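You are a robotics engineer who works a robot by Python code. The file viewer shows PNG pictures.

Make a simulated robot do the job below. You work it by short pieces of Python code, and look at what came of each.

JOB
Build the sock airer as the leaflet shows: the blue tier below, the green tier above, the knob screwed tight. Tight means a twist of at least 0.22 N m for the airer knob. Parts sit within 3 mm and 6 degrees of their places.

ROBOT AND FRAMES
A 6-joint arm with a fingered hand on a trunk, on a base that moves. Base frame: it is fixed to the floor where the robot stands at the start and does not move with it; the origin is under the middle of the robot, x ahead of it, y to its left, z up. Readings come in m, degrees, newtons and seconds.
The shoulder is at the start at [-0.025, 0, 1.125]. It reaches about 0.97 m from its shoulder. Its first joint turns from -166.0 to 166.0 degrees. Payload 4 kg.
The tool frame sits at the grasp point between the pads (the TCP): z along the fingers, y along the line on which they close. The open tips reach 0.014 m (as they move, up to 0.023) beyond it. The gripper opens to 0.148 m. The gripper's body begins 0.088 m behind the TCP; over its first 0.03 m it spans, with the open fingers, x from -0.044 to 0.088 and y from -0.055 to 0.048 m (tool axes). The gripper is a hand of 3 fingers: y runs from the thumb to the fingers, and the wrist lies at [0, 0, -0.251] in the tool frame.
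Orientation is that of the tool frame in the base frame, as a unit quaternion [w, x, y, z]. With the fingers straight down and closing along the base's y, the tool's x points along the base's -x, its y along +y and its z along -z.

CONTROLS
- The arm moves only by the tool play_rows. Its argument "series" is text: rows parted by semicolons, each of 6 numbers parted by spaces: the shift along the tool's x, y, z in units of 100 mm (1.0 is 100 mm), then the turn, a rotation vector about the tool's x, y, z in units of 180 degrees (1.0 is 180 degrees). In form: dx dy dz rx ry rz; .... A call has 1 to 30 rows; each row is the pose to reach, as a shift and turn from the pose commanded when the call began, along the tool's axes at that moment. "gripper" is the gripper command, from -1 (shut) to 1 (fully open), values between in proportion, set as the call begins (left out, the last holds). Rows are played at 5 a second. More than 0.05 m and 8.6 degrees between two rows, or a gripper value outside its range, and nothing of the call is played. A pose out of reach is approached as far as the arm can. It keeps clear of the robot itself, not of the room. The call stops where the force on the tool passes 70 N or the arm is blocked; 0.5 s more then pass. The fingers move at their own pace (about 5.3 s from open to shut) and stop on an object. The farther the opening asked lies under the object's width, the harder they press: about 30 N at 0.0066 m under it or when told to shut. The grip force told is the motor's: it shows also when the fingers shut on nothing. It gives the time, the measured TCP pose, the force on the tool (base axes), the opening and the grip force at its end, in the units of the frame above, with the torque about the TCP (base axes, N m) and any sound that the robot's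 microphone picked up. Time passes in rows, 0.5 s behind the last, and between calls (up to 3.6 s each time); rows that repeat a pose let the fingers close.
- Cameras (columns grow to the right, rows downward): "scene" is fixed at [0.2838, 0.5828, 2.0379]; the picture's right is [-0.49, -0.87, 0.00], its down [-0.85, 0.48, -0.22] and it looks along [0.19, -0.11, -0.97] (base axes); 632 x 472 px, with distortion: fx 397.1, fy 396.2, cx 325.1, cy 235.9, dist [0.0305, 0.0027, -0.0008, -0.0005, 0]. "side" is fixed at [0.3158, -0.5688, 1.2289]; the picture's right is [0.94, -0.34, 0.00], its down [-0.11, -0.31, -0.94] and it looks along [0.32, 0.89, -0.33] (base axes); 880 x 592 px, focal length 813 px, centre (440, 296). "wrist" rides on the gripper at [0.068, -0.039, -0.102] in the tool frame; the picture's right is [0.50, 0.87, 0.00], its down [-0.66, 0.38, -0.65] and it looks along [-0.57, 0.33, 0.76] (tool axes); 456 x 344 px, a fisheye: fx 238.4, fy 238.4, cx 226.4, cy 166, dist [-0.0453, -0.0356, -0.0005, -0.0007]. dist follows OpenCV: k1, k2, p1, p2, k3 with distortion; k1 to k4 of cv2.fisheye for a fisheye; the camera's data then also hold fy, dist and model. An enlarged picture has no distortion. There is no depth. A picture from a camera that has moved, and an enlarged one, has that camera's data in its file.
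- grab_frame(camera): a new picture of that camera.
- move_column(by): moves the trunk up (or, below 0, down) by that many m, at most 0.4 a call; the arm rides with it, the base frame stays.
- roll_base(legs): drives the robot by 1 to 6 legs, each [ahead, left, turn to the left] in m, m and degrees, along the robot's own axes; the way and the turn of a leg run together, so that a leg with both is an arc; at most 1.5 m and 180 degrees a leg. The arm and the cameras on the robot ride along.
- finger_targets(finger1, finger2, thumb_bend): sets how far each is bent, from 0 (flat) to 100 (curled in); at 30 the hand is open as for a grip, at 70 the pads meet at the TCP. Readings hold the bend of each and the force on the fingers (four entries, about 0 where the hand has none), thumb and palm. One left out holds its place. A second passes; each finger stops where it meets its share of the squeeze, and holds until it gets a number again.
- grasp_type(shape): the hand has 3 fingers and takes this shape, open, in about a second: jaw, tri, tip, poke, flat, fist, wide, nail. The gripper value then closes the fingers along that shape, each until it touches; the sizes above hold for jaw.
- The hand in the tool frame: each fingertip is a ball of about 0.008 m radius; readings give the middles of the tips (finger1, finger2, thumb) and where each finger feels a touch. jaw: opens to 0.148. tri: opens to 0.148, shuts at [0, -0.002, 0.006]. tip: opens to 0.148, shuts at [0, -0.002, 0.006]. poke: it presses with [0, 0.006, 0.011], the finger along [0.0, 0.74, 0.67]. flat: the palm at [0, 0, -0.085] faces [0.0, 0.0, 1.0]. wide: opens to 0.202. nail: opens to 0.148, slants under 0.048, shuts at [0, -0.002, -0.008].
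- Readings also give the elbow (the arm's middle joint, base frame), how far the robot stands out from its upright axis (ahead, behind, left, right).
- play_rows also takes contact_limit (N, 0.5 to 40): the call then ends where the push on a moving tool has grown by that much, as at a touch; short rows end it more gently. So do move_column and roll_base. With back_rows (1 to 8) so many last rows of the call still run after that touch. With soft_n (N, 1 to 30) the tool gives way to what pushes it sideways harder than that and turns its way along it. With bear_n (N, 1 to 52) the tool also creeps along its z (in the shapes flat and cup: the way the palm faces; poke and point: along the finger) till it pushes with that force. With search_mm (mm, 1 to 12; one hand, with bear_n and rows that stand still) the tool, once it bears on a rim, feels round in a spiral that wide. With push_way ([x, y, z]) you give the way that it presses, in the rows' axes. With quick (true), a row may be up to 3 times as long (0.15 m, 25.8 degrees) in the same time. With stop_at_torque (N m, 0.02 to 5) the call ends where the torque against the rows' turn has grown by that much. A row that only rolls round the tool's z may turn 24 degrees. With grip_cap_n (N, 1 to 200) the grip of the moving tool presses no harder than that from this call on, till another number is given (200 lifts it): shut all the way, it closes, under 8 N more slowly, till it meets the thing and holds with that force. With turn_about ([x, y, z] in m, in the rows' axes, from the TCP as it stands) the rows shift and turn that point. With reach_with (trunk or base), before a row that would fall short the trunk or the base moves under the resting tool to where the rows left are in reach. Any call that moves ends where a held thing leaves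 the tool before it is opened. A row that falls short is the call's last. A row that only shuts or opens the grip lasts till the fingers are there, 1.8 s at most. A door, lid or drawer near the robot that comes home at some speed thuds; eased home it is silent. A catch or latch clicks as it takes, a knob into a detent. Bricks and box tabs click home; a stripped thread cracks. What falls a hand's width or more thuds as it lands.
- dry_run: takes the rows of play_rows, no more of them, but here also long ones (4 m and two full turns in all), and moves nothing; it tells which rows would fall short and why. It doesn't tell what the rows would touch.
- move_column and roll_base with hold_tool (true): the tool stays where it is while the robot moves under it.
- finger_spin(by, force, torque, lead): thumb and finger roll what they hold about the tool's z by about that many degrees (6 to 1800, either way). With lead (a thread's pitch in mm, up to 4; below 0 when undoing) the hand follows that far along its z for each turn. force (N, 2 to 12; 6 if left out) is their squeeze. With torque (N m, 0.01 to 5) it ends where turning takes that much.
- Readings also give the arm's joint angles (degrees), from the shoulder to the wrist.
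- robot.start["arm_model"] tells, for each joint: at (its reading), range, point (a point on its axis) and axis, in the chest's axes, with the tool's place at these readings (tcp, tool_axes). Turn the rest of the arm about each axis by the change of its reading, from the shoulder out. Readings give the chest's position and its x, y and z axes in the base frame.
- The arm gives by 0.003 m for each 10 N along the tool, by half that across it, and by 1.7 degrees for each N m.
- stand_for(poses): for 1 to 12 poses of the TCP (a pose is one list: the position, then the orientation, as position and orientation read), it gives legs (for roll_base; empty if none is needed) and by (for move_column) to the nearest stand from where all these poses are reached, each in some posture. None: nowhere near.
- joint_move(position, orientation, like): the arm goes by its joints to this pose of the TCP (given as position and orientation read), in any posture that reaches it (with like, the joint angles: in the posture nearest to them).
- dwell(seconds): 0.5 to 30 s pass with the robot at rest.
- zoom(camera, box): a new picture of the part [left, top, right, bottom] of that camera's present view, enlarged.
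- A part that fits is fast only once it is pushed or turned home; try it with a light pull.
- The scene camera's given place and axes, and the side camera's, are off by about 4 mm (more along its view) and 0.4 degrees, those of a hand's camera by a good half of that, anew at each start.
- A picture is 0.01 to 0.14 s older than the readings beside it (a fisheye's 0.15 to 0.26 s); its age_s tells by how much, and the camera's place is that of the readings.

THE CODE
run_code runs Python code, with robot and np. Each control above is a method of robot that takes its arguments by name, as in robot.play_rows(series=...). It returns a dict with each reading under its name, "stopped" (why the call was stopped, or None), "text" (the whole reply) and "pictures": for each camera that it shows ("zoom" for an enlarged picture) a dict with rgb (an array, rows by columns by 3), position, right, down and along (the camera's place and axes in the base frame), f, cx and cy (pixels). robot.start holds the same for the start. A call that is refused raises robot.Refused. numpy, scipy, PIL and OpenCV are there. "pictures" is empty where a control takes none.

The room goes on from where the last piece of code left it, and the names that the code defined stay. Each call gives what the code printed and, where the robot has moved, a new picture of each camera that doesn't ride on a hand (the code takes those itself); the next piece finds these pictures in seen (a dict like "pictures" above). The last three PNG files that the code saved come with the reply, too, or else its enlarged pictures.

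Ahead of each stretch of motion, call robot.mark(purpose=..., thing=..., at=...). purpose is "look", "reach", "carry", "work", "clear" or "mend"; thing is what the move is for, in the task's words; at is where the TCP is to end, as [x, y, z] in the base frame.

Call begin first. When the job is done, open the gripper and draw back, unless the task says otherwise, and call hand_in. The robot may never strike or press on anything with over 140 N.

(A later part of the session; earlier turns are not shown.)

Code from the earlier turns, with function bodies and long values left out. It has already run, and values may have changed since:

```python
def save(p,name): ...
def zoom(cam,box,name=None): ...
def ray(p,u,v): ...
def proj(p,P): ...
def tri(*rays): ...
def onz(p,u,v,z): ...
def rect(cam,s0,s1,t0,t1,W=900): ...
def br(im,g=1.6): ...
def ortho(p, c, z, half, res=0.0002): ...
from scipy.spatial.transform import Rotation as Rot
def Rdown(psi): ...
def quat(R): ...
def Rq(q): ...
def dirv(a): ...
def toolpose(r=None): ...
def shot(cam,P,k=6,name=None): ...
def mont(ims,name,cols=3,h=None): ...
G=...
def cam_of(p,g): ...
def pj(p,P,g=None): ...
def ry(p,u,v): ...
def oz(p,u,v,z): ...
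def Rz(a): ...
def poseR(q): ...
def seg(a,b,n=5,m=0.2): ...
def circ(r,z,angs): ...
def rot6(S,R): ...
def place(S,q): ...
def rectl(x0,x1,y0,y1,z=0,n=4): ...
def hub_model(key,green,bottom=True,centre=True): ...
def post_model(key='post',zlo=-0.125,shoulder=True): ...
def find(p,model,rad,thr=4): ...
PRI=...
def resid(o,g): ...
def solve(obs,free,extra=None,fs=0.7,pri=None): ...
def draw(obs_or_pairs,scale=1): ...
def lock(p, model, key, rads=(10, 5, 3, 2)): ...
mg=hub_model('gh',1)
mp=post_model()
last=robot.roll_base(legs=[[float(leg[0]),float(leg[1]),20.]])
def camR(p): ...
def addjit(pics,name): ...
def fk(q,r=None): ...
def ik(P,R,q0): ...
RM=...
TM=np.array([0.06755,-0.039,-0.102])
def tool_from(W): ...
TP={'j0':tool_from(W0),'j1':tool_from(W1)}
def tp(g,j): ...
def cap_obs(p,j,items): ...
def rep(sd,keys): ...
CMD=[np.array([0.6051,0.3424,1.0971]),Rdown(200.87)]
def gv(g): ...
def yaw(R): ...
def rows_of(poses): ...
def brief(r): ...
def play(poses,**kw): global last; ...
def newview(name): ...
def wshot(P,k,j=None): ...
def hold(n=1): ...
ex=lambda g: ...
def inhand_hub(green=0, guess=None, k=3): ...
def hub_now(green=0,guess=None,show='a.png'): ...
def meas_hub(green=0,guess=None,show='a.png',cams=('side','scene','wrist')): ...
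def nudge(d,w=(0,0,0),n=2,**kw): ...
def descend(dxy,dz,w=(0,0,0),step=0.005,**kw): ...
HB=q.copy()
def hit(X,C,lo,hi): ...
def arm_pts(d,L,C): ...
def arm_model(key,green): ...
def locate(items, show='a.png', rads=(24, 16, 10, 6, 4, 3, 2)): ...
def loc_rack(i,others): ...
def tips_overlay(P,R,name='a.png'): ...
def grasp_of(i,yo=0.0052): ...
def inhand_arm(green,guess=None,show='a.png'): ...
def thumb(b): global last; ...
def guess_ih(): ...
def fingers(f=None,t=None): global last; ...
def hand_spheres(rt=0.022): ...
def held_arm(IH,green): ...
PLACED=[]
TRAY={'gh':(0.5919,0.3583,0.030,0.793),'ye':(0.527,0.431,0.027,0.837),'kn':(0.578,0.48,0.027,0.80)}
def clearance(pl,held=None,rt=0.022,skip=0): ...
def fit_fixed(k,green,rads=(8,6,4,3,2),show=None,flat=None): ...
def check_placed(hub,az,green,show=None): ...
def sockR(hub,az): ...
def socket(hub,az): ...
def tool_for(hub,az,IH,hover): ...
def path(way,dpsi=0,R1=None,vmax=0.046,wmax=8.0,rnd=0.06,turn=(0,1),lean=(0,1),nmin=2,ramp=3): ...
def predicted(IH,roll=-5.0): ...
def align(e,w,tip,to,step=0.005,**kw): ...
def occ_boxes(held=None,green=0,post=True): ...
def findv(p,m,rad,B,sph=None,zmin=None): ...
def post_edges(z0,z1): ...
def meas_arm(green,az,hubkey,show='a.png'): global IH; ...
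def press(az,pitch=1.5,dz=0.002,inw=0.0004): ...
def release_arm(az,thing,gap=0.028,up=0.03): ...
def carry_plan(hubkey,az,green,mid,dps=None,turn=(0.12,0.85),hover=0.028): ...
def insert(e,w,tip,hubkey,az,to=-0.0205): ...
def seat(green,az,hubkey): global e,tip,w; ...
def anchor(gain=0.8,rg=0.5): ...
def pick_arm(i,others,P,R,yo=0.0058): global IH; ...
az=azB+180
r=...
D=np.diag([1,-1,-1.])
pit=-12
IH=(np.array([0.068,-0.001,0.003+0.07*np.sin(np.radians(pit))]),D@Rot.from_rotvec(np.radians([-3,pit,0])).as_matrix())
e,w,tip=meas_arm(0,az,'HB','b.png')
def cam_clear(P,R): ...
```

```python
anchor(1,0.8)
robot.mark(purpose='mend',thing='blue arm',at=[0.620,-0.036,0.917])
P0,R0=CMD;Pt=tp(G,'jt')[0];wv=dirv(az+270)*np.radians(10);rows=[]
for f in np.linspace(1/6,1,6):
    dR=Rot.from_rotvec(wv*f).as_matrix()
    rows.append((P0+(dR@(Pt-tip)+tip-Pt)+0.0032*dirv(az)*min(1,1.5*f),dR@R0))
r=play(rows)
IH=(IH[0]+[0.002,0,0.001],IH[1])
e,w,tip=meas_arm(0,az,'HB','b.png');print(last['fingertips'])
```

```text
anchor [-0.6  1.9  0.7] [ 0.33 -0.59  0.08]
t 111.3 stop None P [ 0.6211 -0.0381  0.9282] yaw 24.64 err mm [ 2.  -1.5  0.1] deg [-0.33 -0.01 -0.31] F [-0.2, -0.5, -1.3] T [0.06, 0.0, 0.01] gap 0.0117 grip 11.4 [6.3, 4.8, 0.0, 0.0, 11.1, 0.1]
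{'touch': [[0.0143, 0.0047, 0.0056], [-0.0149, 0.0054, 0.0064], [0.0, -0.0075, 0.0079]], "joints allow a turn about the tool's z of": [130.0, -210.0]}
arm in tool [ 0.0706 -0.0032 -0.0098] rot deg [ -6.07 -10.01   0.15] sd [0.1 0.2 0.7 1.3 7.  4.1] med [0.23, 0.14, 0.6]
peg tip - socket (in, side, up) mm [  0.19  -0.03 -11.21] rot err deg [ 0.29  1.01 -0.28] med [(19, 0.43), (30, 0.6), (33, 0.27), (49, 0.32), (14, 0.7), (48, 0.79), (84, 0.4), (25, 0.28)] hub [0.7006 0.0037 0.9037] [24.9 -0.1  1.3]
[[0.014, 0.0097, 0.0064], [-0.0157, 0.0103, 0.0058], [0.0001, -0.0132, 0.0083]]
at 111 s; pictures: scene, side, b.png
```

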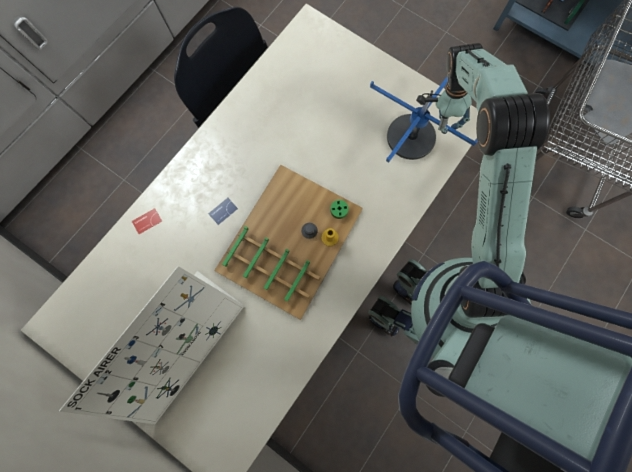

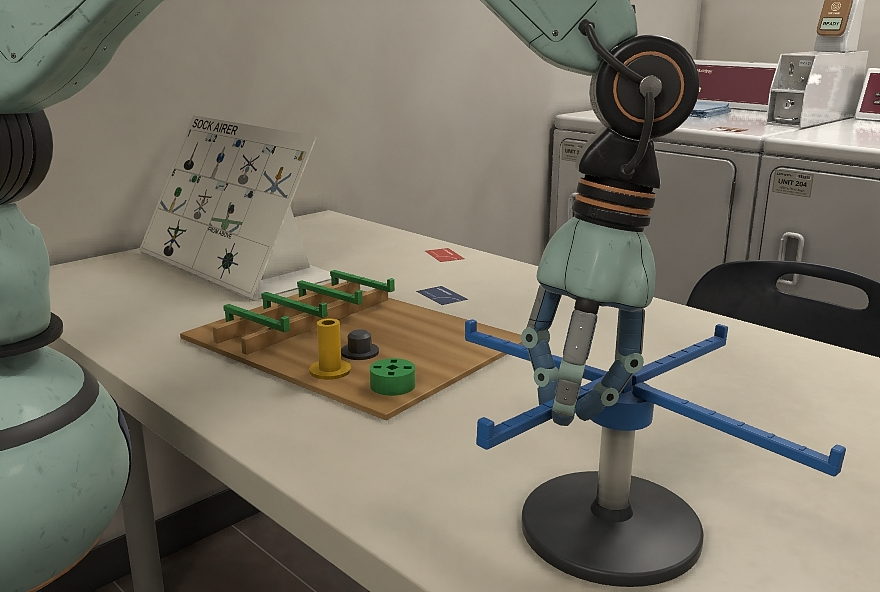

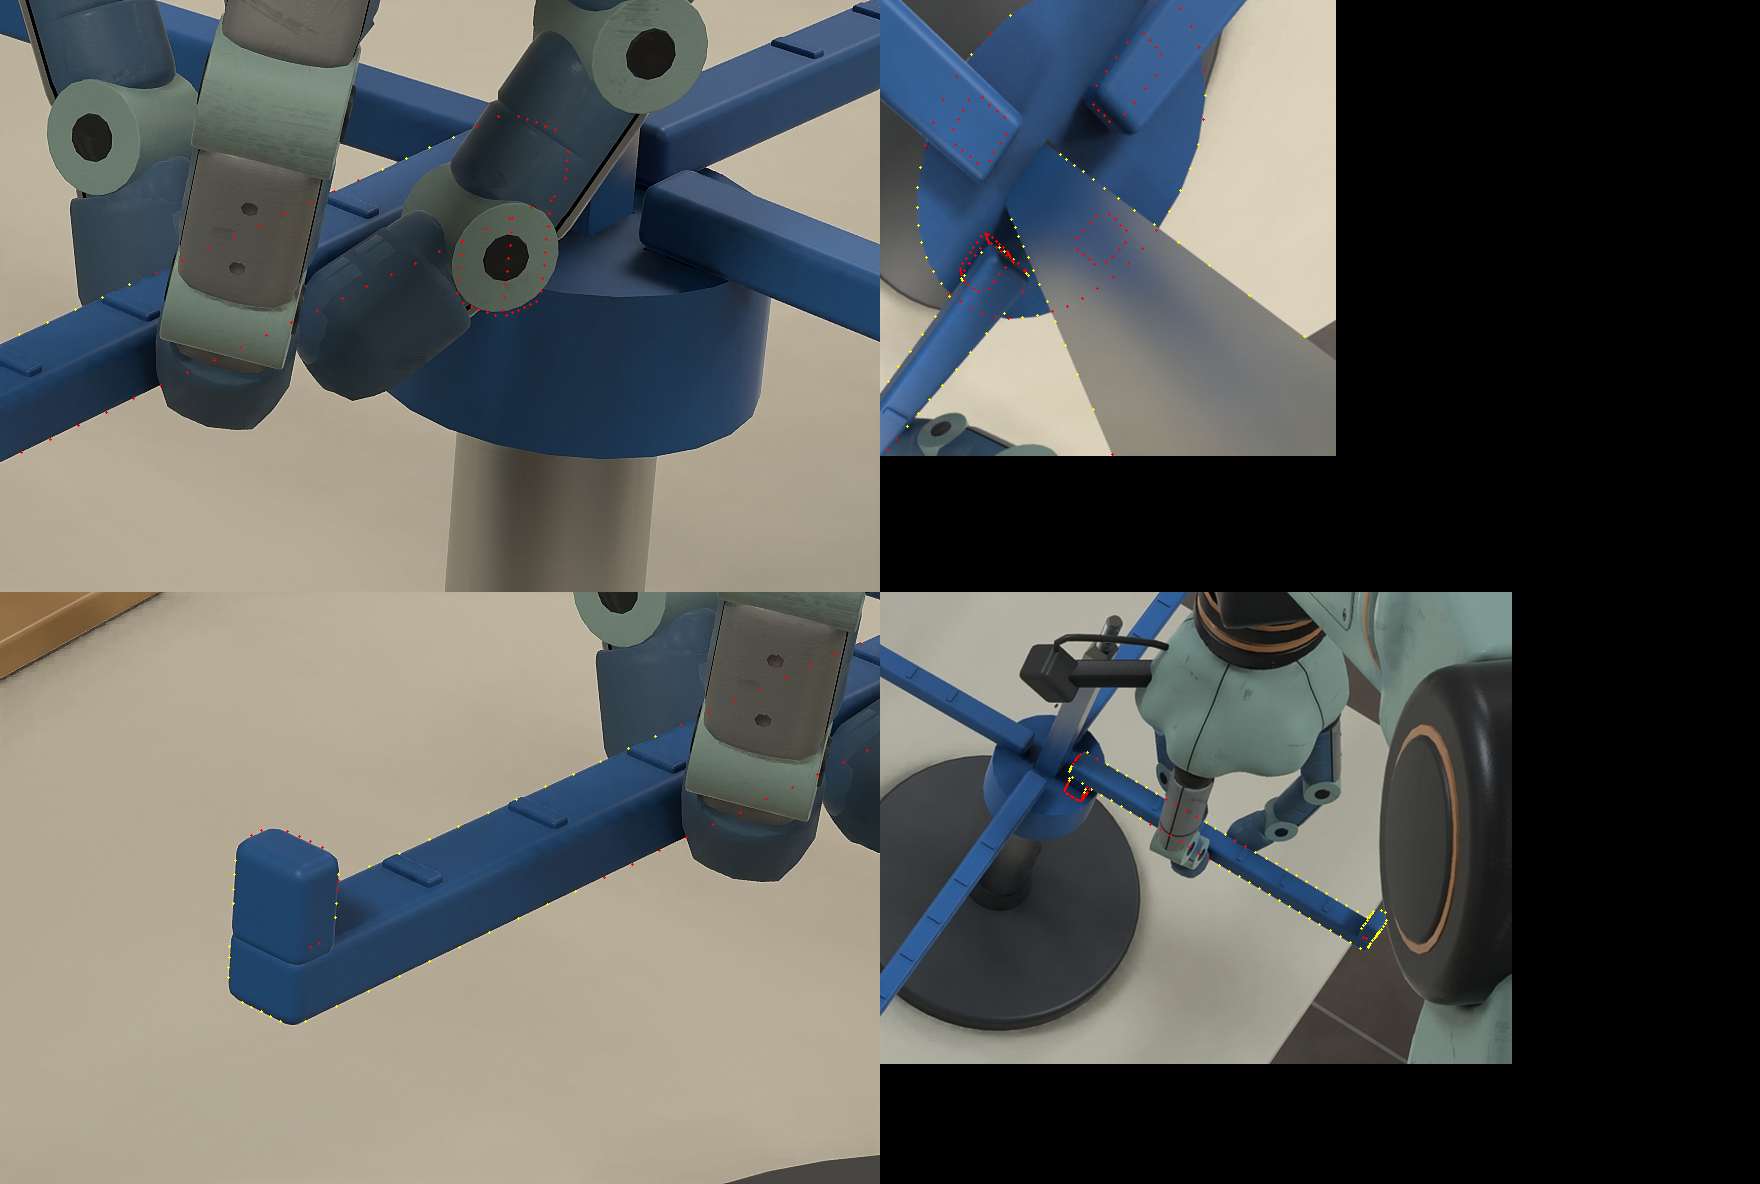

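```python
print(cam_clear(tp(G,'jt')[0]-[0,0,.012],tp(G,'jt')[1]))
robot.mark(purpose='carry',thing='blue arm',at=[0.620,-0.036,0.917])
r=descend((0.0012*dirv(az))[:2],-0.0115,step=0.003,contact_limit=4)
e,w,tip=meas_arm(0,az,'HB','b.png');print(last['fingertips'])
```

```text
0.00928586245636056
t 112.5 stop None P [ 0.62   -0.0381  0.9162] yaw 24.62 err mm [ 2.  -1.  -0.4] deg [-0.42 -0.14 -0.3 ] F [1.1, -0.7, 0.1] T [0.0, -0.04, -0.03] gap 0.0117 grip 10.7 [6.9, 4.4, 0.1, 0.0, 11.0, 0.0]
{'touch': [[0.0141, 0.0049, 0.0059], [-0.0151, 0.0056, 0.0066], [0.0001, -0.0063, 0.008]], "joints allow a turn about the tool's z of": [130.0, -210.0]}
arm in tool [ 0.0692 -0.002  -0.0085] rot deg [-3.48 -9.74 -0.1 ] sd [0.1 0.2 0.6 1.3 7.4 3.6] med [0.12, 0.12, 0.2]
peg tip - socket (in, side, up) mm [ -0.17  -0.36 -20.3 ] rot err deg [-0.45  0.44 -0.57] med [(18, 0.22), (22, 0.5), (33, 0.25), (47, 0.37), (14, 0.89), (44, 0.66), (74, 0.41), (22, 0.2)] hub [0.7001 0.0034 0.9033] [24.9  0.1  0.5]
[[0.014, 0.0097, 0.0064], [-0.0157, 0.0103, 0.0058], [0.0001, -0.0132, 0.0083]]
at 113 s; pictures: scene, side, b.png
```

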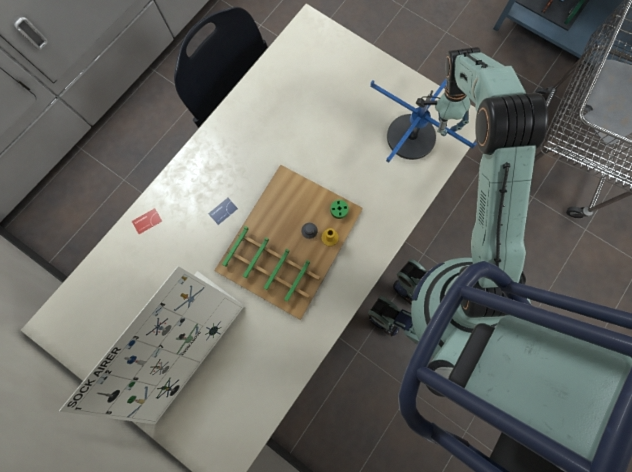

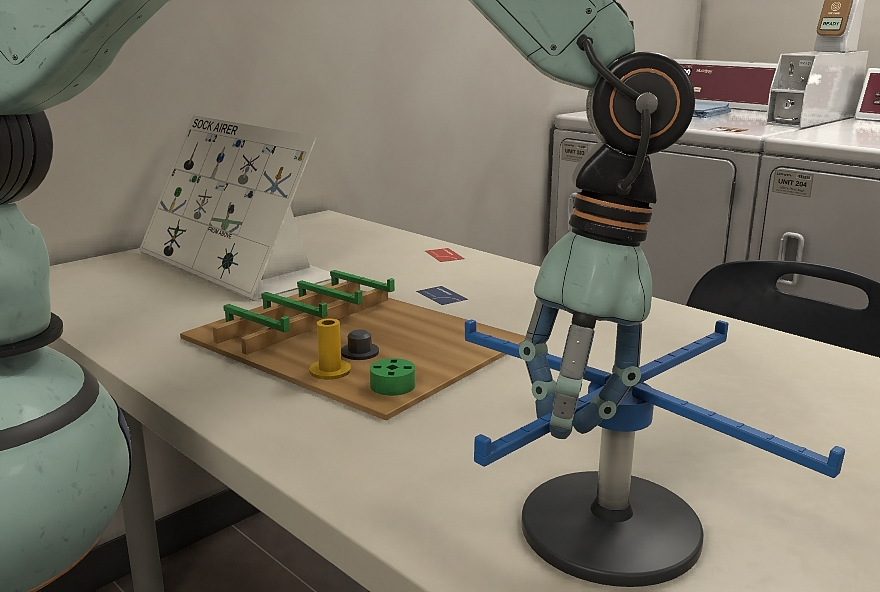

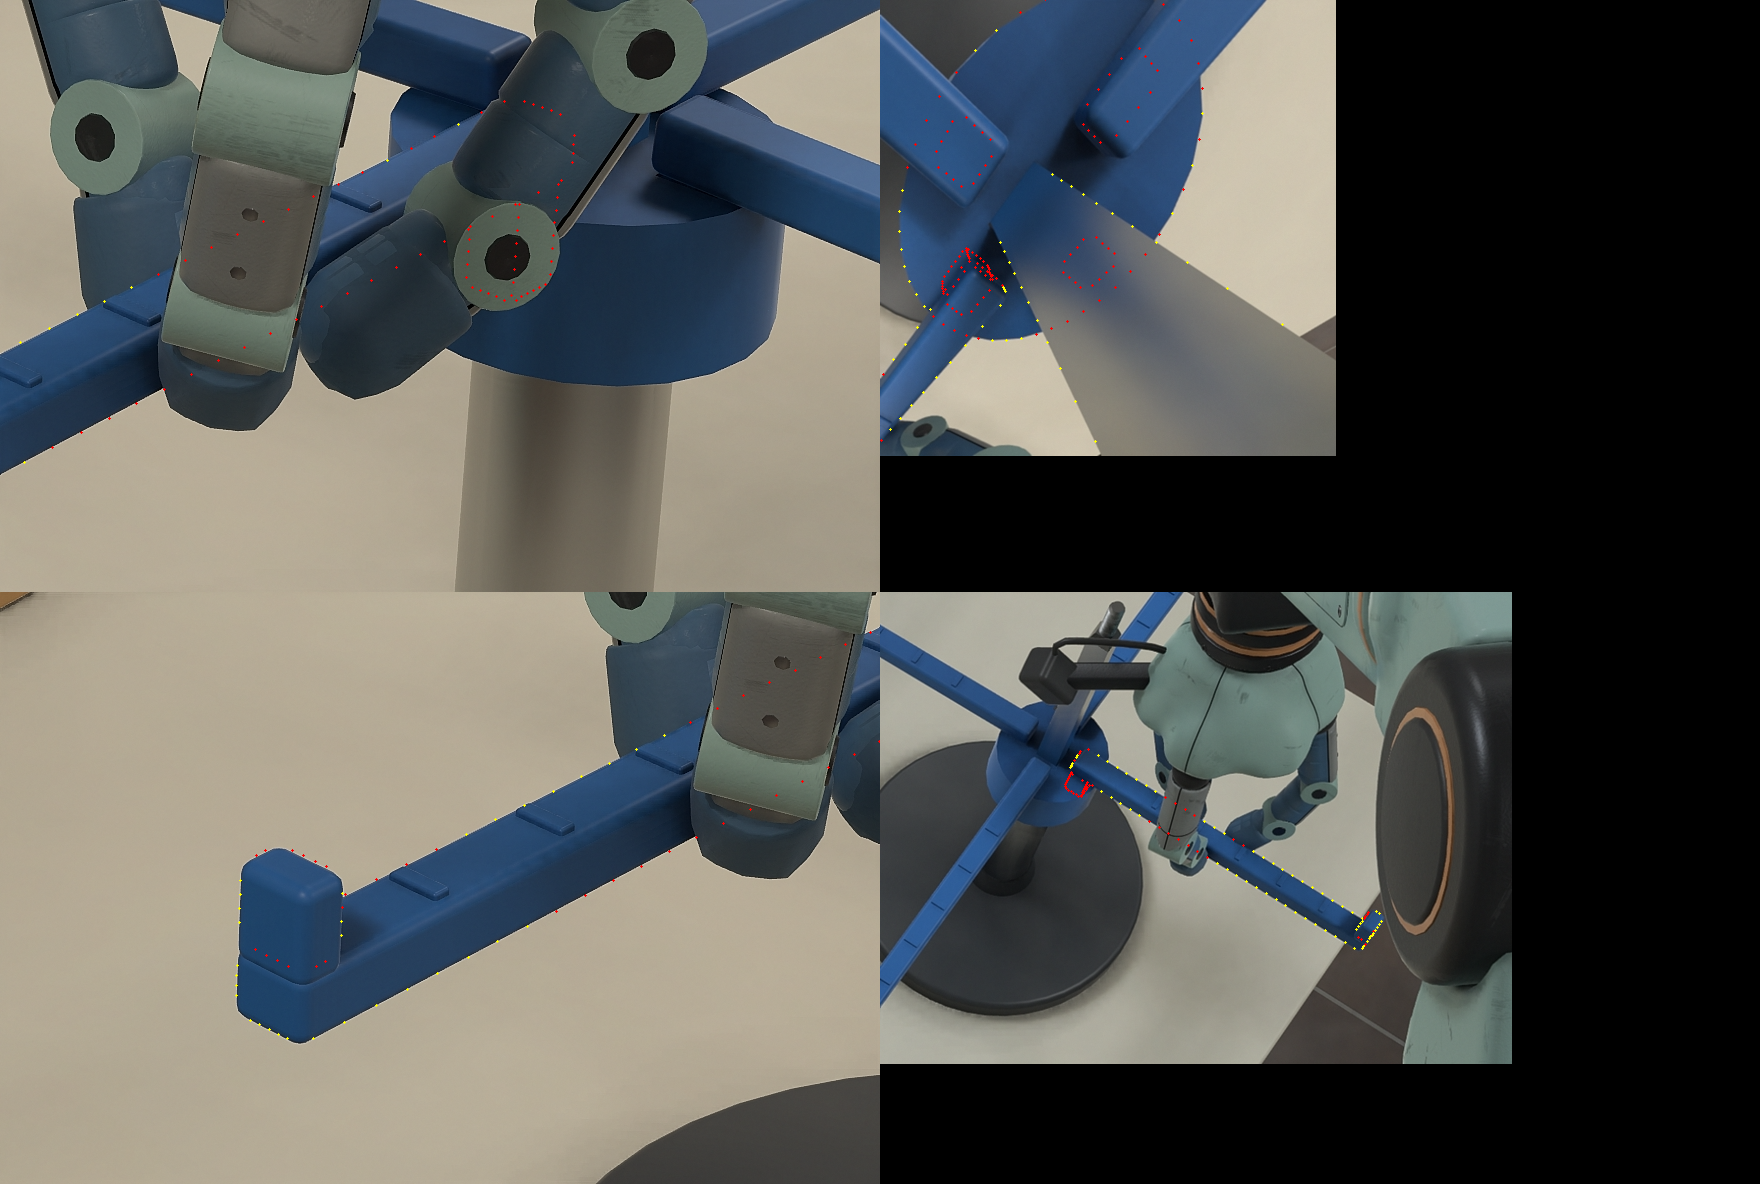

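```python
anchor()
P0,R0=CMD;y=R0[:,1]*[1,1,0]
end=P0+0.002*y+[0,0,0.035]+0.012*dirv(az)
robot.mark(purpose='clear',thing='blue arm',at=[float(v) for v in end])
play([(p,R0) for p in(P0,P0+.001*y,P0+.002*y,P0+.002*y+[0,0,.007],P0+.002*y+[0,0,.022]+.005*dirv(az),end)],gripper=gv(0.052))
PLACED.append((socket(HB,az)+[0,0,.005],socket(HB,az)+[0,0,.0]+0.166*dirv(az)))
check_placed(HB,az,0)
G['yed']=np.array([0.015,0.0088,0.027,0.070,0.005]);PRI['yed']=(G['yed'].copy(),np.ones(5)*.001)
G['knd']=np.array([0.0115,0.016,0.026,0.031,0.005]);PRI['knd']=(G['knd'].copy(),np.ones(5)*.002)
def lathe_model(key,dk):
    cache={}
    def f(g,p):
        q=g[key];C=poseR(q).T@(cam_of(p,g)[0]-q[:3]);az=np.arctan2(C[1],C[0]);dist=np.hypot(*C[:2]);A=np.linspace(0,2*np.pi,36,endpoint=False)
        if dk=='yed':
            ro,ri,rf,h,hf=g[dk];S=[circ(ro,0,az+A),circ(ri,0,az+A)];rb=ro;zt=-0.002
        else:
            rt,rb,rf,h,hf=g[dk];S=[circ(rt,0,az+A)];zt=-0.008
        b=np.arccos(min(1,rb/dist))
        for s in(-1,1):
            e=np.array([np.cos(az+s*b),np.sin(az+s*b),0])*rb;S.append(seg(e+[0,0,zt],e+[0,0,-h+hf+.002],12,0))
        S.append(circ(rf,-h+hf,az+np.linspace(-2.3,2.3,36)));S.append(circ(rf,-h,az+np.linspace(-1.1,1.1,16)))
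        return place(np.vstack(S),q)
    return f
G['ye']=np.array([0.5265,0.4315,0.8365,0]);G['kn']=np.array([0.575,0.482,0.7975,0]);ims=[]
for k,dk in(('ye','yed'),('kn','knd')):
    m=lathe_model(k,dk);pics=[shot('side',G[k][:3]-[0,0,.02]),shot('scene',G[k][:3])]
    for i,rad in enumerate((16,12,8,6,4,3,2)):
        ob=[find(p,m,rad) for p in pics];solve(ob,[k]+[dk]*(i>1),fs=rad/3,pri={k:(G[k].copy(),np.array([.01,.01,.01,.001]))})
    print(k,G[k],G[dk]);ims+=draw(ob)
mont(ims,'a.png',2)
```

```text
anchor [2.2 1.5 0.1] [-0.23 -0.05 -0.36]
t 115.0 stop None P [ 0.6102 -0.0461  0.9521] yaw 24.62 err mm [ 0.5 -3.3  0.4] deg [-0.3  -0.11 -0.12] F [0.0, 1.3, 0.6] T [0.03, -0.01, 0.01] gap 0.0522 grip 0.1 [0.0, 0.0, 0.1, 0.0, 0.1, 0.0]
{"joints allow a turn about the tool's z of": [130.0, -210.0]}
placed az 205: off mm [-0.42  0.97  0.29] yaw,roll,pitch [-0.4  -1.08 -2.44] 142
ye [ 0.5263  0.4312  0.8365 -0.    ] [0.015  0.0088 0.0279 0.07   0.005 ]
kn [ 0.58    0.4781  0.7975 -0.    ] [0.0116 0.0169 0.027  0.031  0.005 ]
at 115 s; pictures: scene, side, a.png
```

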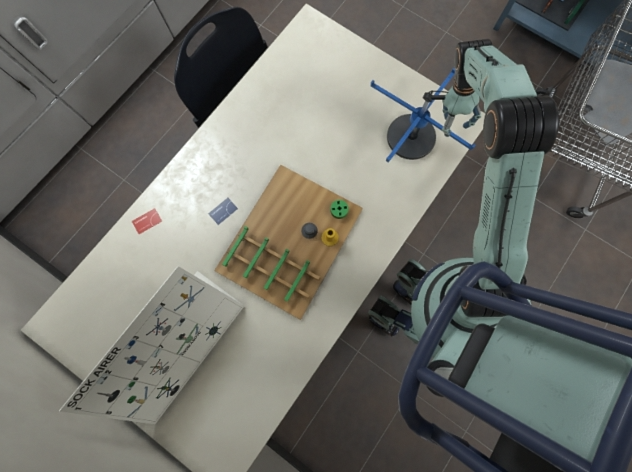

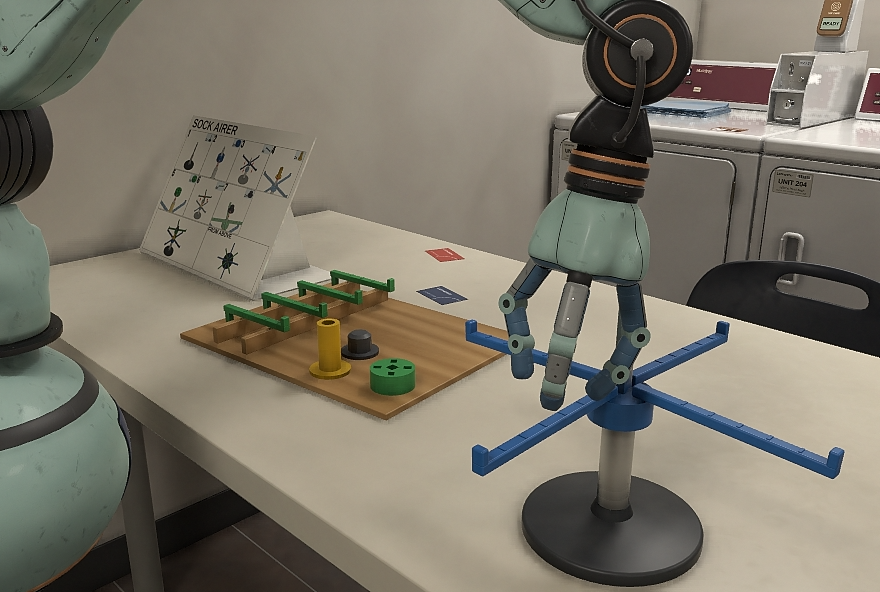

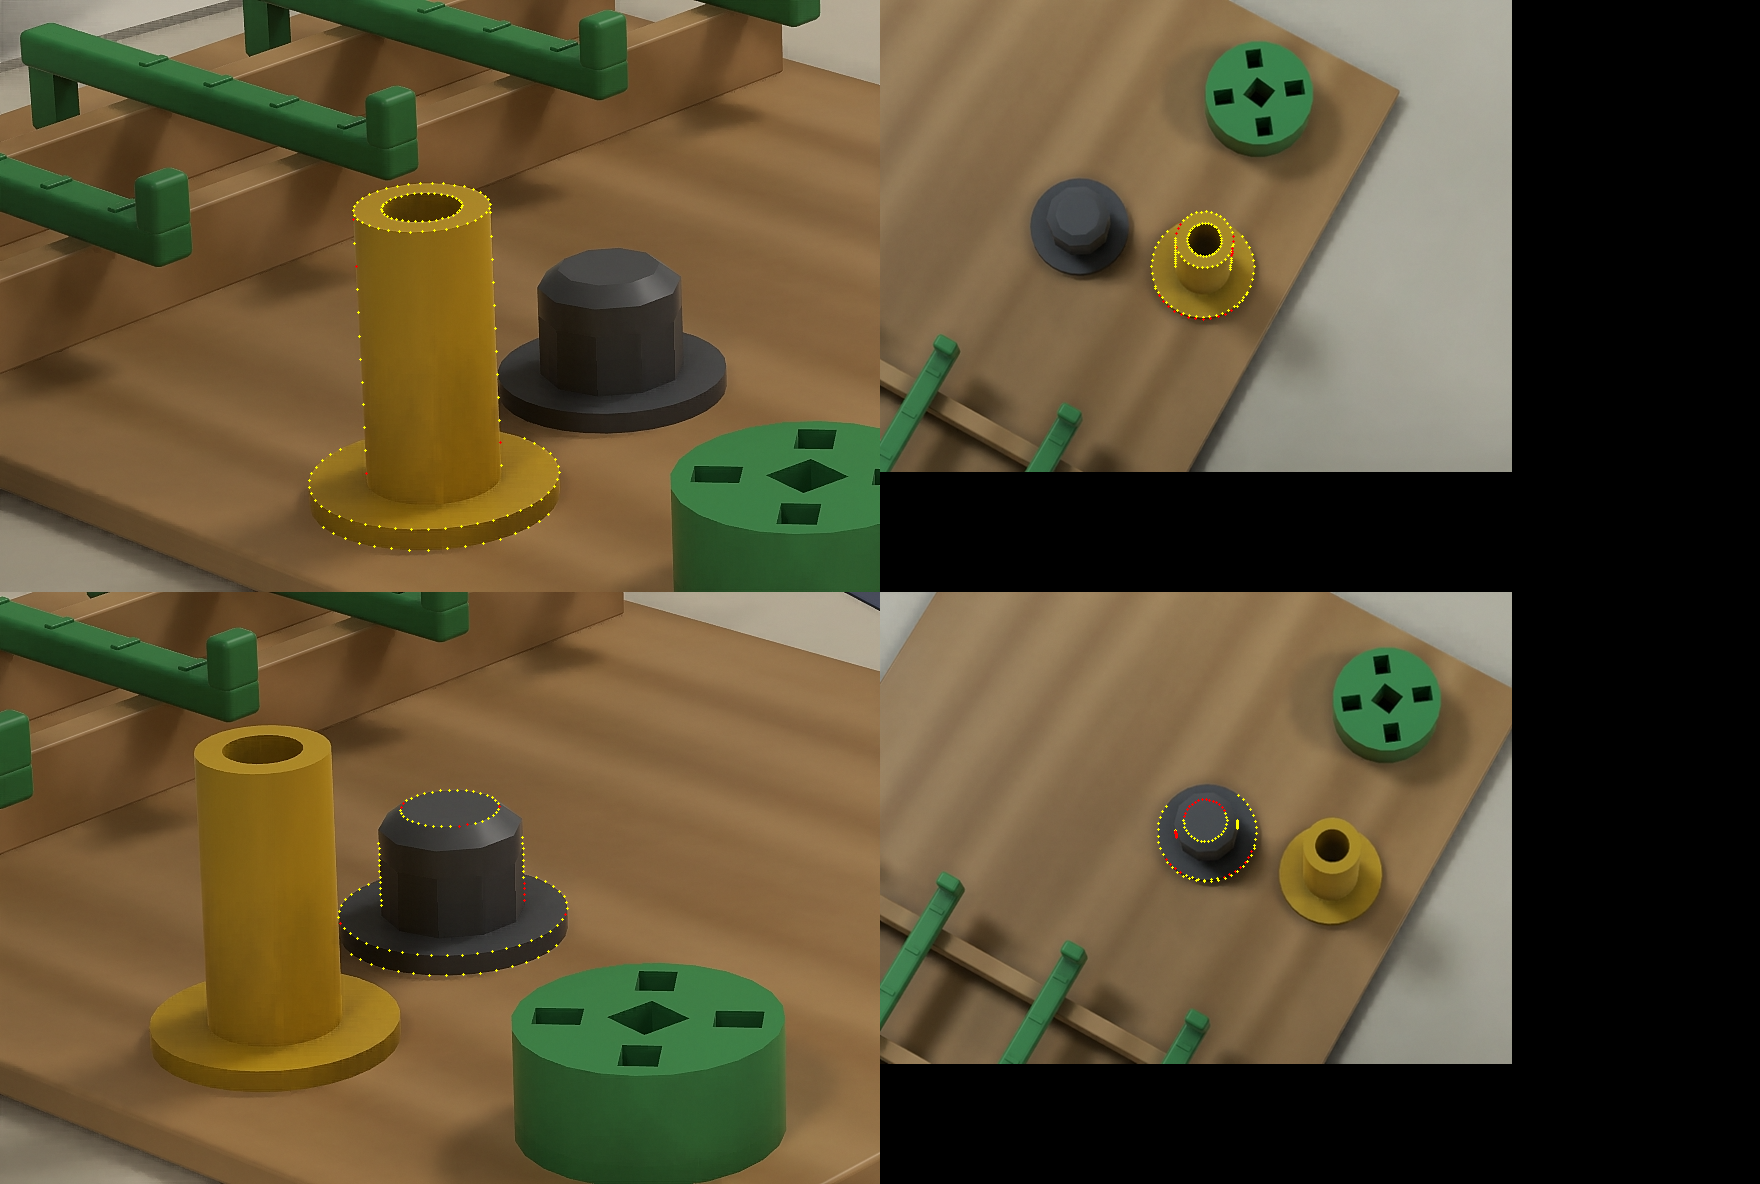

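```python
Pg=np.r_[G['ye'][:2],0.8255];TRAY['ye']=(*G['ye'][:2],0.015,0.837);TRAY['kn']=(*G['kn'][:2],0.018,0.80)
pl=path([CMD[0]+0.04*dirv(az)+0.02*dirv(114)+[0,0,0.03],CMD[0]+0.04*dirv(az)+0.2*dirv(114)+[0,0,0.03],Pg+[0,0,0.10],Pg+[0,0,0.035]],dpsi=90-yaw(CMD[1]),R1=Rdown(90),lean=(0.0,0.4),turn=(0.1,0.85),wmax=8.5,ramp=3)
cl=clearance(pl,rt=0.034);print(len(pl),cl)
assert min(v[0] for v in cl.values())>0.005 and len(pl)<=30
robot.mark(purpose='reach',thing='yellow spacer',at=[float(v) for v in Pg])
r=play(pl)
my=lathe_model('ye','yed');mk=lathe_model('kn','knd')
P,R=locate([(G['ye'][:3]-[0,0,.02],3.5,[my]),(G['gh'][:3],5,[mg])])
print(Pg-P)
```

```text
16 {'post': (0.013, 0), 'rack': (0.027, 15), 'gh': (0.056, 15), 'ye': (0.012, 15), 'kn': (0.044, 15), 'arm0': (0.054, 0), 'arm3': (0.017, 0)}
t 118.6 stop None P [0.5276 0.4261 0.8595] yaw 89.84 err mm [ 1.3 -5.1 -1. ] deg [-0.24 -0.08 -0.16] F [-0.2, 0.3, -0.8] T [-0.02, 0.01, -0.01] gap 0.0522 grip 0.0 [0.0, 0.0, 0.0, 0.1, 0.1, 0.1]
{"joints allow a turn about the tool's z of": [140.0, -200.0]}
tool [0.5278 0.4283 0.8604] yaw 89.91 z [-0.0009 -0.0052] jt [-0.0001  0.0011  0.0012 -0.0015  0.0003  0.0024] med [np.float64(0.11), np.float64(0.12)] vs CMD [ 1.5 -2.9 -0.1]
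[-0.0015  0.0029 -0.0349]
at 119 s; pictures: scene, side, a.png
```

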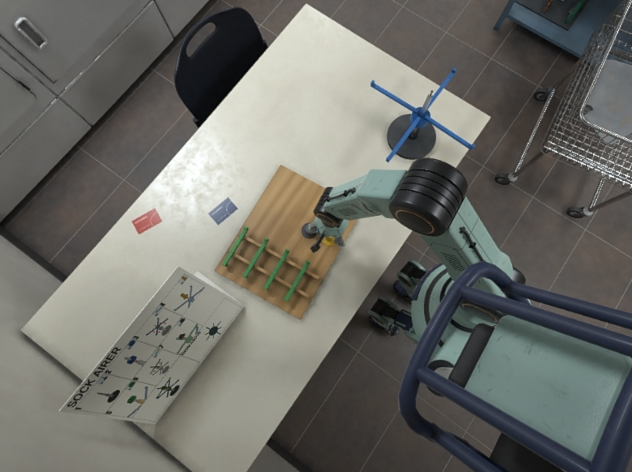

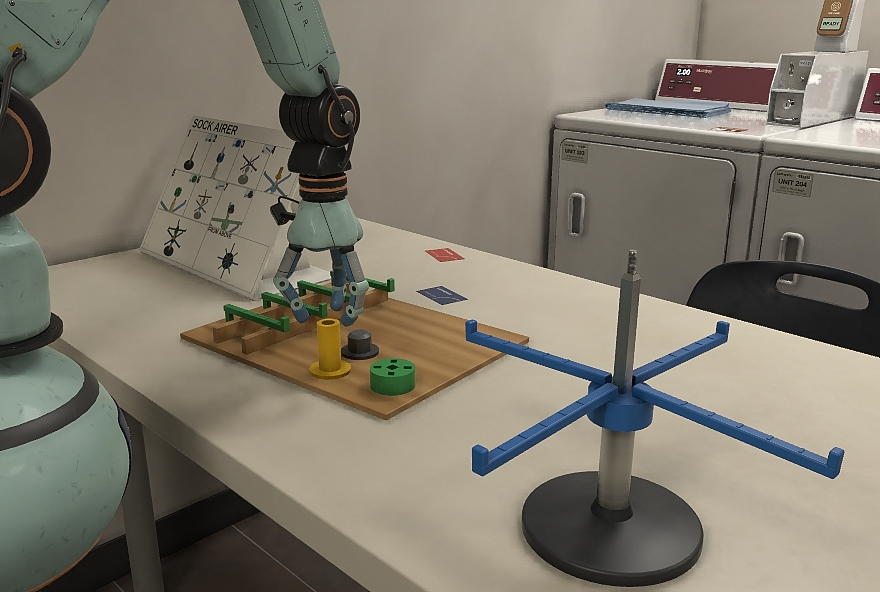

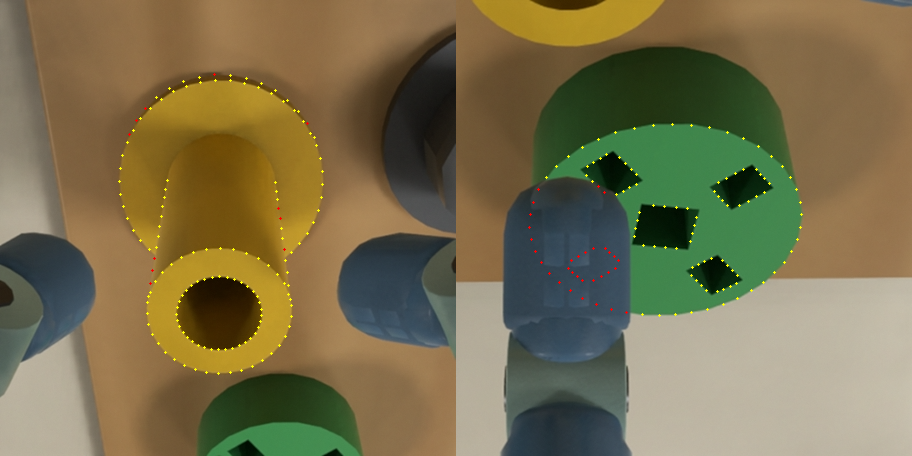

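```python
anchor(1,0.5)
play(path([Pg+[0,0,0.02],Pg],vmax=0.015,ramp=1.5))
r=play(hold(2),gripper=gv(0.023),grip_cap_n=10);print(r['fingertips'])
def meas_round(dk,guess,show='a.png',cams=('wrist','side','scene'),rt=0.022):
    W=robot.grab_frame(camera='wrist')['pictures']['wrist'];TP['jt']=tool_from(W)
    PRI['jt']=(np.array([.0003,.0012,.0008,0,0,.002]),np.array([.0015]*3+[.003]*3));G['jt']=PRI['jt'][0].copy()
    P,R=tp(G,'jt');S=hand_spheres(rt);S[:,:3]=S[:,:3]@R.T+P;S[:,3]-=0.002
    if len(guess)==3: guess=np.r_[P+R@guess,0,0,0]
    G['t']=np.array(guess,float);m=lathe_model('t',dk);h=G[dk][3];keep=G['t'].copy()
    c=keep[:3]-[0,0,h*.45]
    pics=[wshot(c,3.5,'jt') if k=='wrist' else shot(k,c,5.5 if k=='side' else 6) for k in cams]
    for rad in(24,16,12,8,6,4,3,2):
        ob=[findv(p,m,max(2,rad/(2.5 if p['cam']=='scene' else 1)),[],None if p['cam']=='wrist' else S) for p in pics]
        sd=solve([o for o in ob if o['ok'].any()],['t','jt'],fs=rad/3,pri={'t':(keep,np.array([.004]*3+[.001,.06,.06])/max(1,rad/3)),'jt':(PRI['jt'][0],PRI['jt'][1]/max(1,rad/3))})
    q=G['t'].copy();up=poseR(q)[:,2];bot=q[:3]-h*up;P,R=tp(G,'jt')
    print('top',q[:3],'bottom-post mm',np.round((bot-G['post'][:3])[:2]*1e3,2),'z bottom %.4f'%bot[2],'up',up[:2],'in tool',R.T@(q[:3]-P),[(int(o['ok'].sum()),round(float(np.median(np.abs(resid(o,G)))),2)) for o in ob if o['ok'].any()])
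    if show: mont(draw(ob),show,2)
    return q,up,bot,R.T@(q[:3]-P)
q,up,bot,it=meas_round('yed',[0,0,-0.011])
```

```text
anchor [ 1.5 -2.9 -0.1] [-0.3   0.05 -0.09]
t 119.9 stop None P [0.5256 0.429  0.8235] yaw 89.84 err mm [-0.7 -2.2 -2. ] deg [-0.09 -0.11 -0.12] F [0.3, -0.3, -0.3] T [0.01, 0.0, 0.0] gap 0.0522 grip 0.1 [0.1, 0.0, 0.0, 0.0, 0.0, 0.0]
{"joints allow a turn about the tool's z of": [140.0, -210.0]}
t 121.0 stop None P [0.5261 0.429  0.8236] yaw 89.84 err mm [-0.2 -2.2 -1.9] deg [-0.09 -0.11 -0.12] F [0.4, -0.9, -0.7] T [0.0, -0.02, -0.02] gap 0.0291 grip 7.3 [5.2, 5.1, 0.1, 0.0, 5.3, 0.0]
{'mean force': [-0.05, 0.17, 0.11], 'touch': [[0.0111, 0.0076, 0.0047], [-0.0135, 0.0065, 0.0053], [0.0007, -0.0146, 0.0053]], "joints allow a turn about the tool's z of": [140.0, -210.0]}
[[0.0167, 0.0105, 0.0059], [-0.0174, 0.0097, 0.0051], [0.0005, -0.021, 0.0046]]
top [0.526  0.4324 0.8365] bottom-post mm [-174.25  429.34] z bottom 0.7665 up [-0.0001 -0.0002] in tool [ 0.0001 -0.0007 -0.0128] [(126, 0.15), (140, 0.08), (16, 0.23)]
at 121 s; pictures: scene, side, a.png
```

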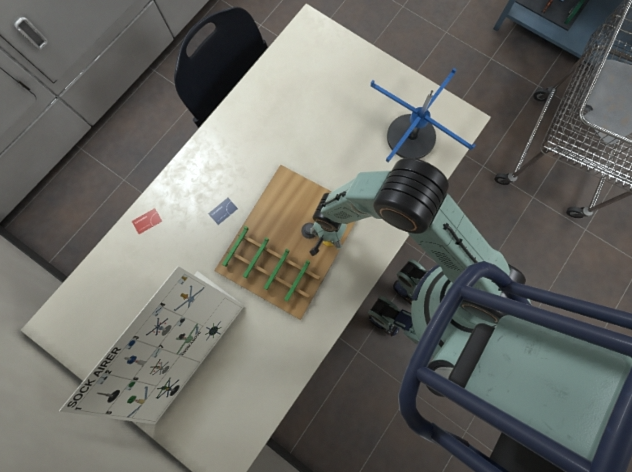

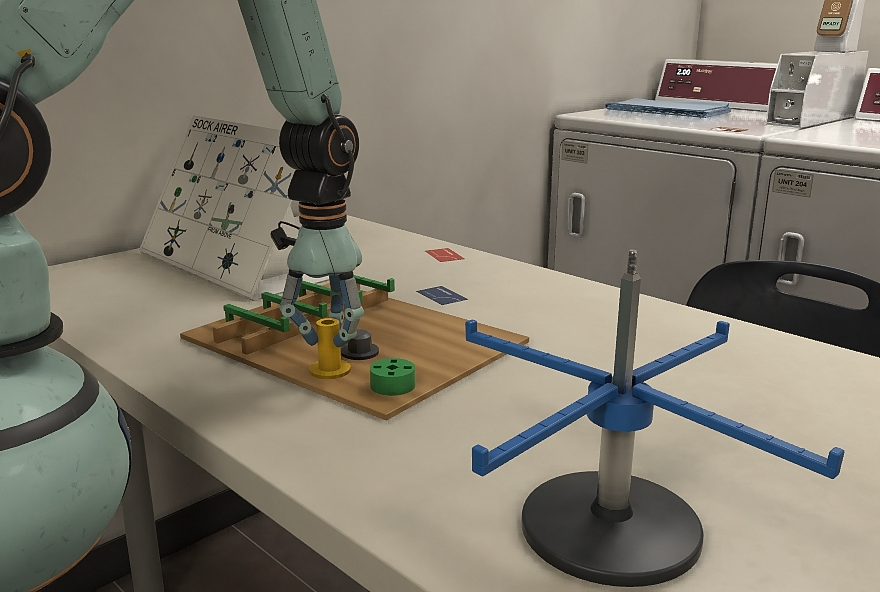

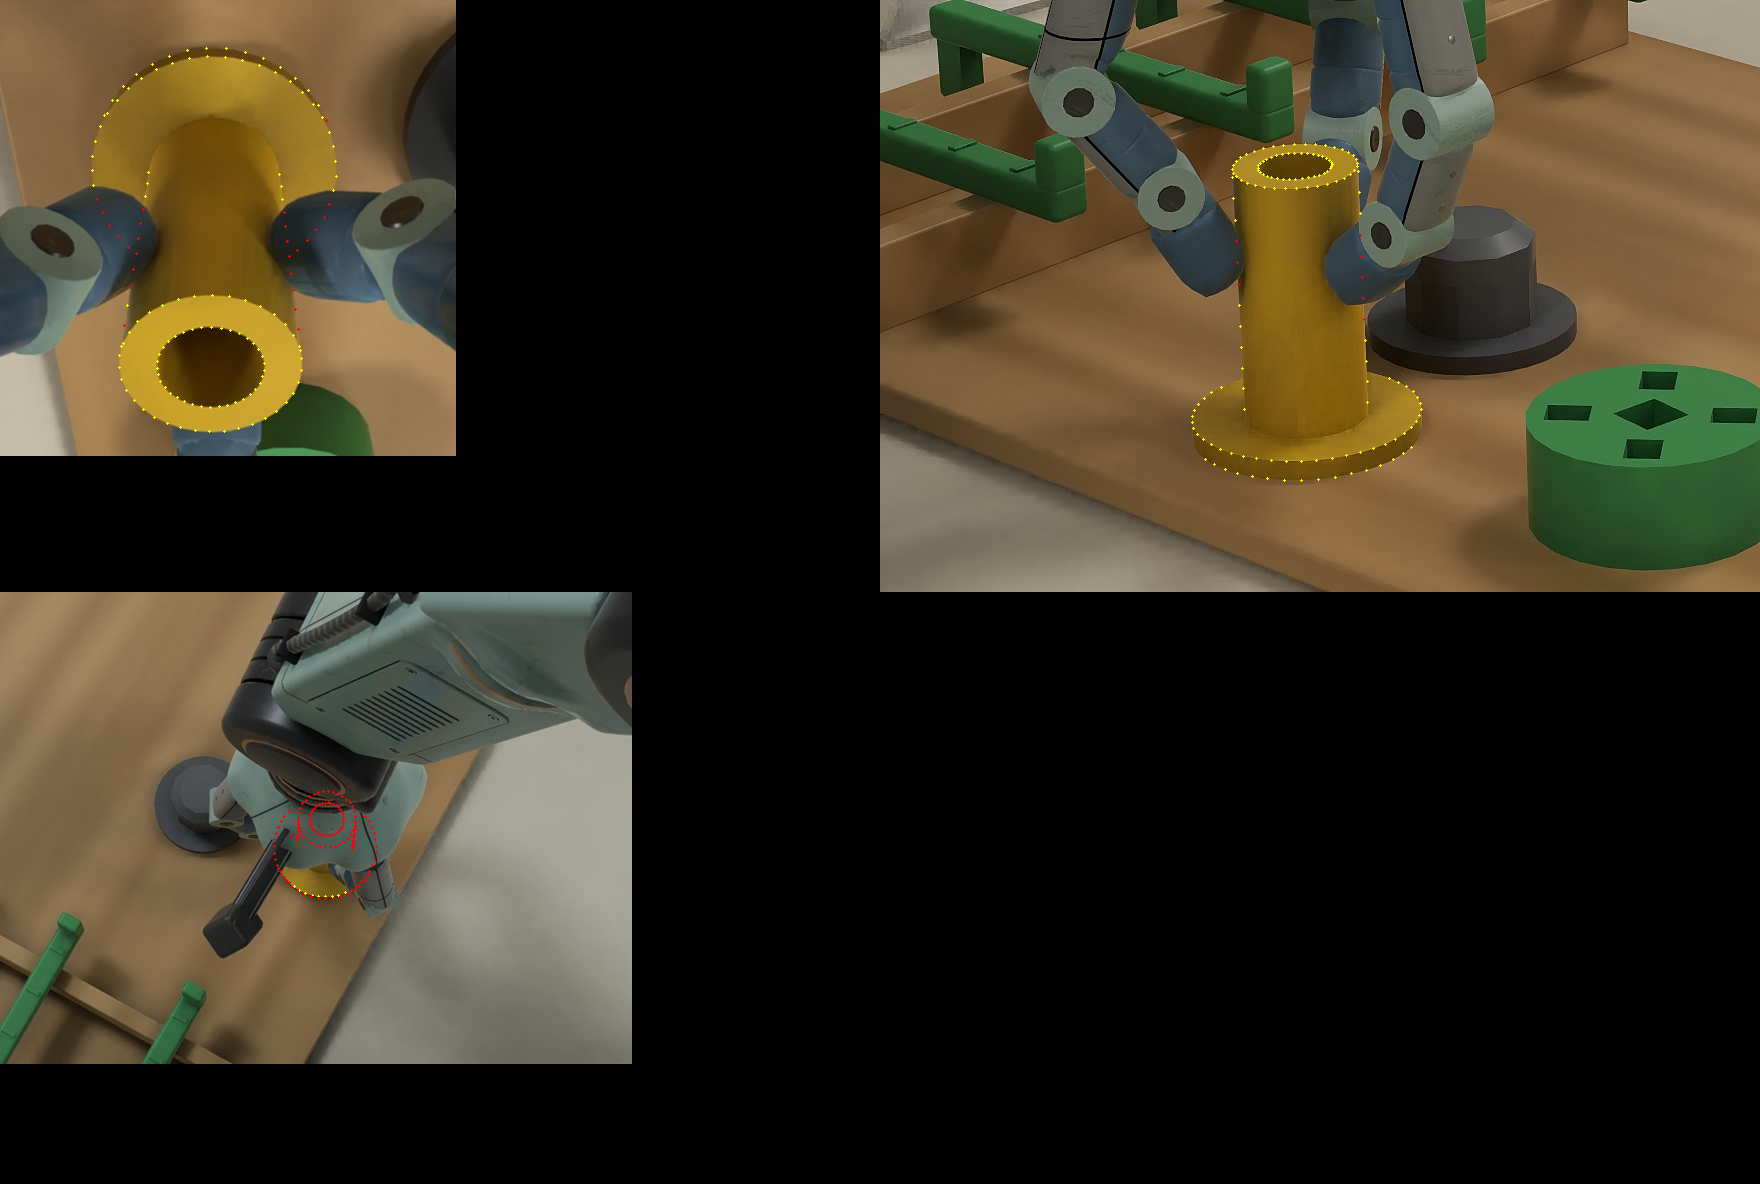

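```python
anchor(0.7,0.4);del TRAY['ye']
px,py=G['post'][:2]
robot.mark(purpose='carry',thing='yellow spacer',at=[float(px),float(py),0.971])
r=play(path([CMD[0]+[0,0,0.14],(0.65,0.13,1.13),(px,py,1.13),(px,py,1.102)],rnd=0.08,vmax=0.042,ramp=3.5))
if r['stopped'] is None: q,up,bot,it=meas_round('yed',it)
o=lock(shot('side',G['post'][:3]-[0,0,.02]),mp,'post',(8,5,3,2));print(o['fit'],G['post'])
```

```text
anchor [ 0.5  1.1 -1.8] [ 0.01 -0.03 -0.01]
t 125.1 stop None P [0.6988 0.0013 1.1032] yaw 89.84 err mm [-1.5 -1.8  1.2] deg [ 0.06  0.06 -0.11] F [-1.0, -0.4, 0.3] T [0.0, 0.0, 0.03] gap 0.029 grip 10.2 [7.6, 7.8, 0.1, 0.0, 7.9, 0.0]
{'touch': [[0.0123, 0.0079, 0.0054], [-0.0137, 0.0066, 0.0044], [0.0011, -0.0146, 0.0048]], "joints allow a turn about the tool's z of": [190.0, -140.0]}
top [0.6979 0.0044 1.1157] bottom-post mm [-1.95  1.9 ] z bottom 1.0457 up [-0.0065 -0.0087] in tool [-0.0001 -0.0011 -0.0129] [(125, 0.17), (136, 0.11), (76, 0.12)]
[0.7003 0.0032 1.0089 0.4283] [0.7003 0.0031 1.009  0.4297]
at 125 s; pictures: scene, side, a.png
```

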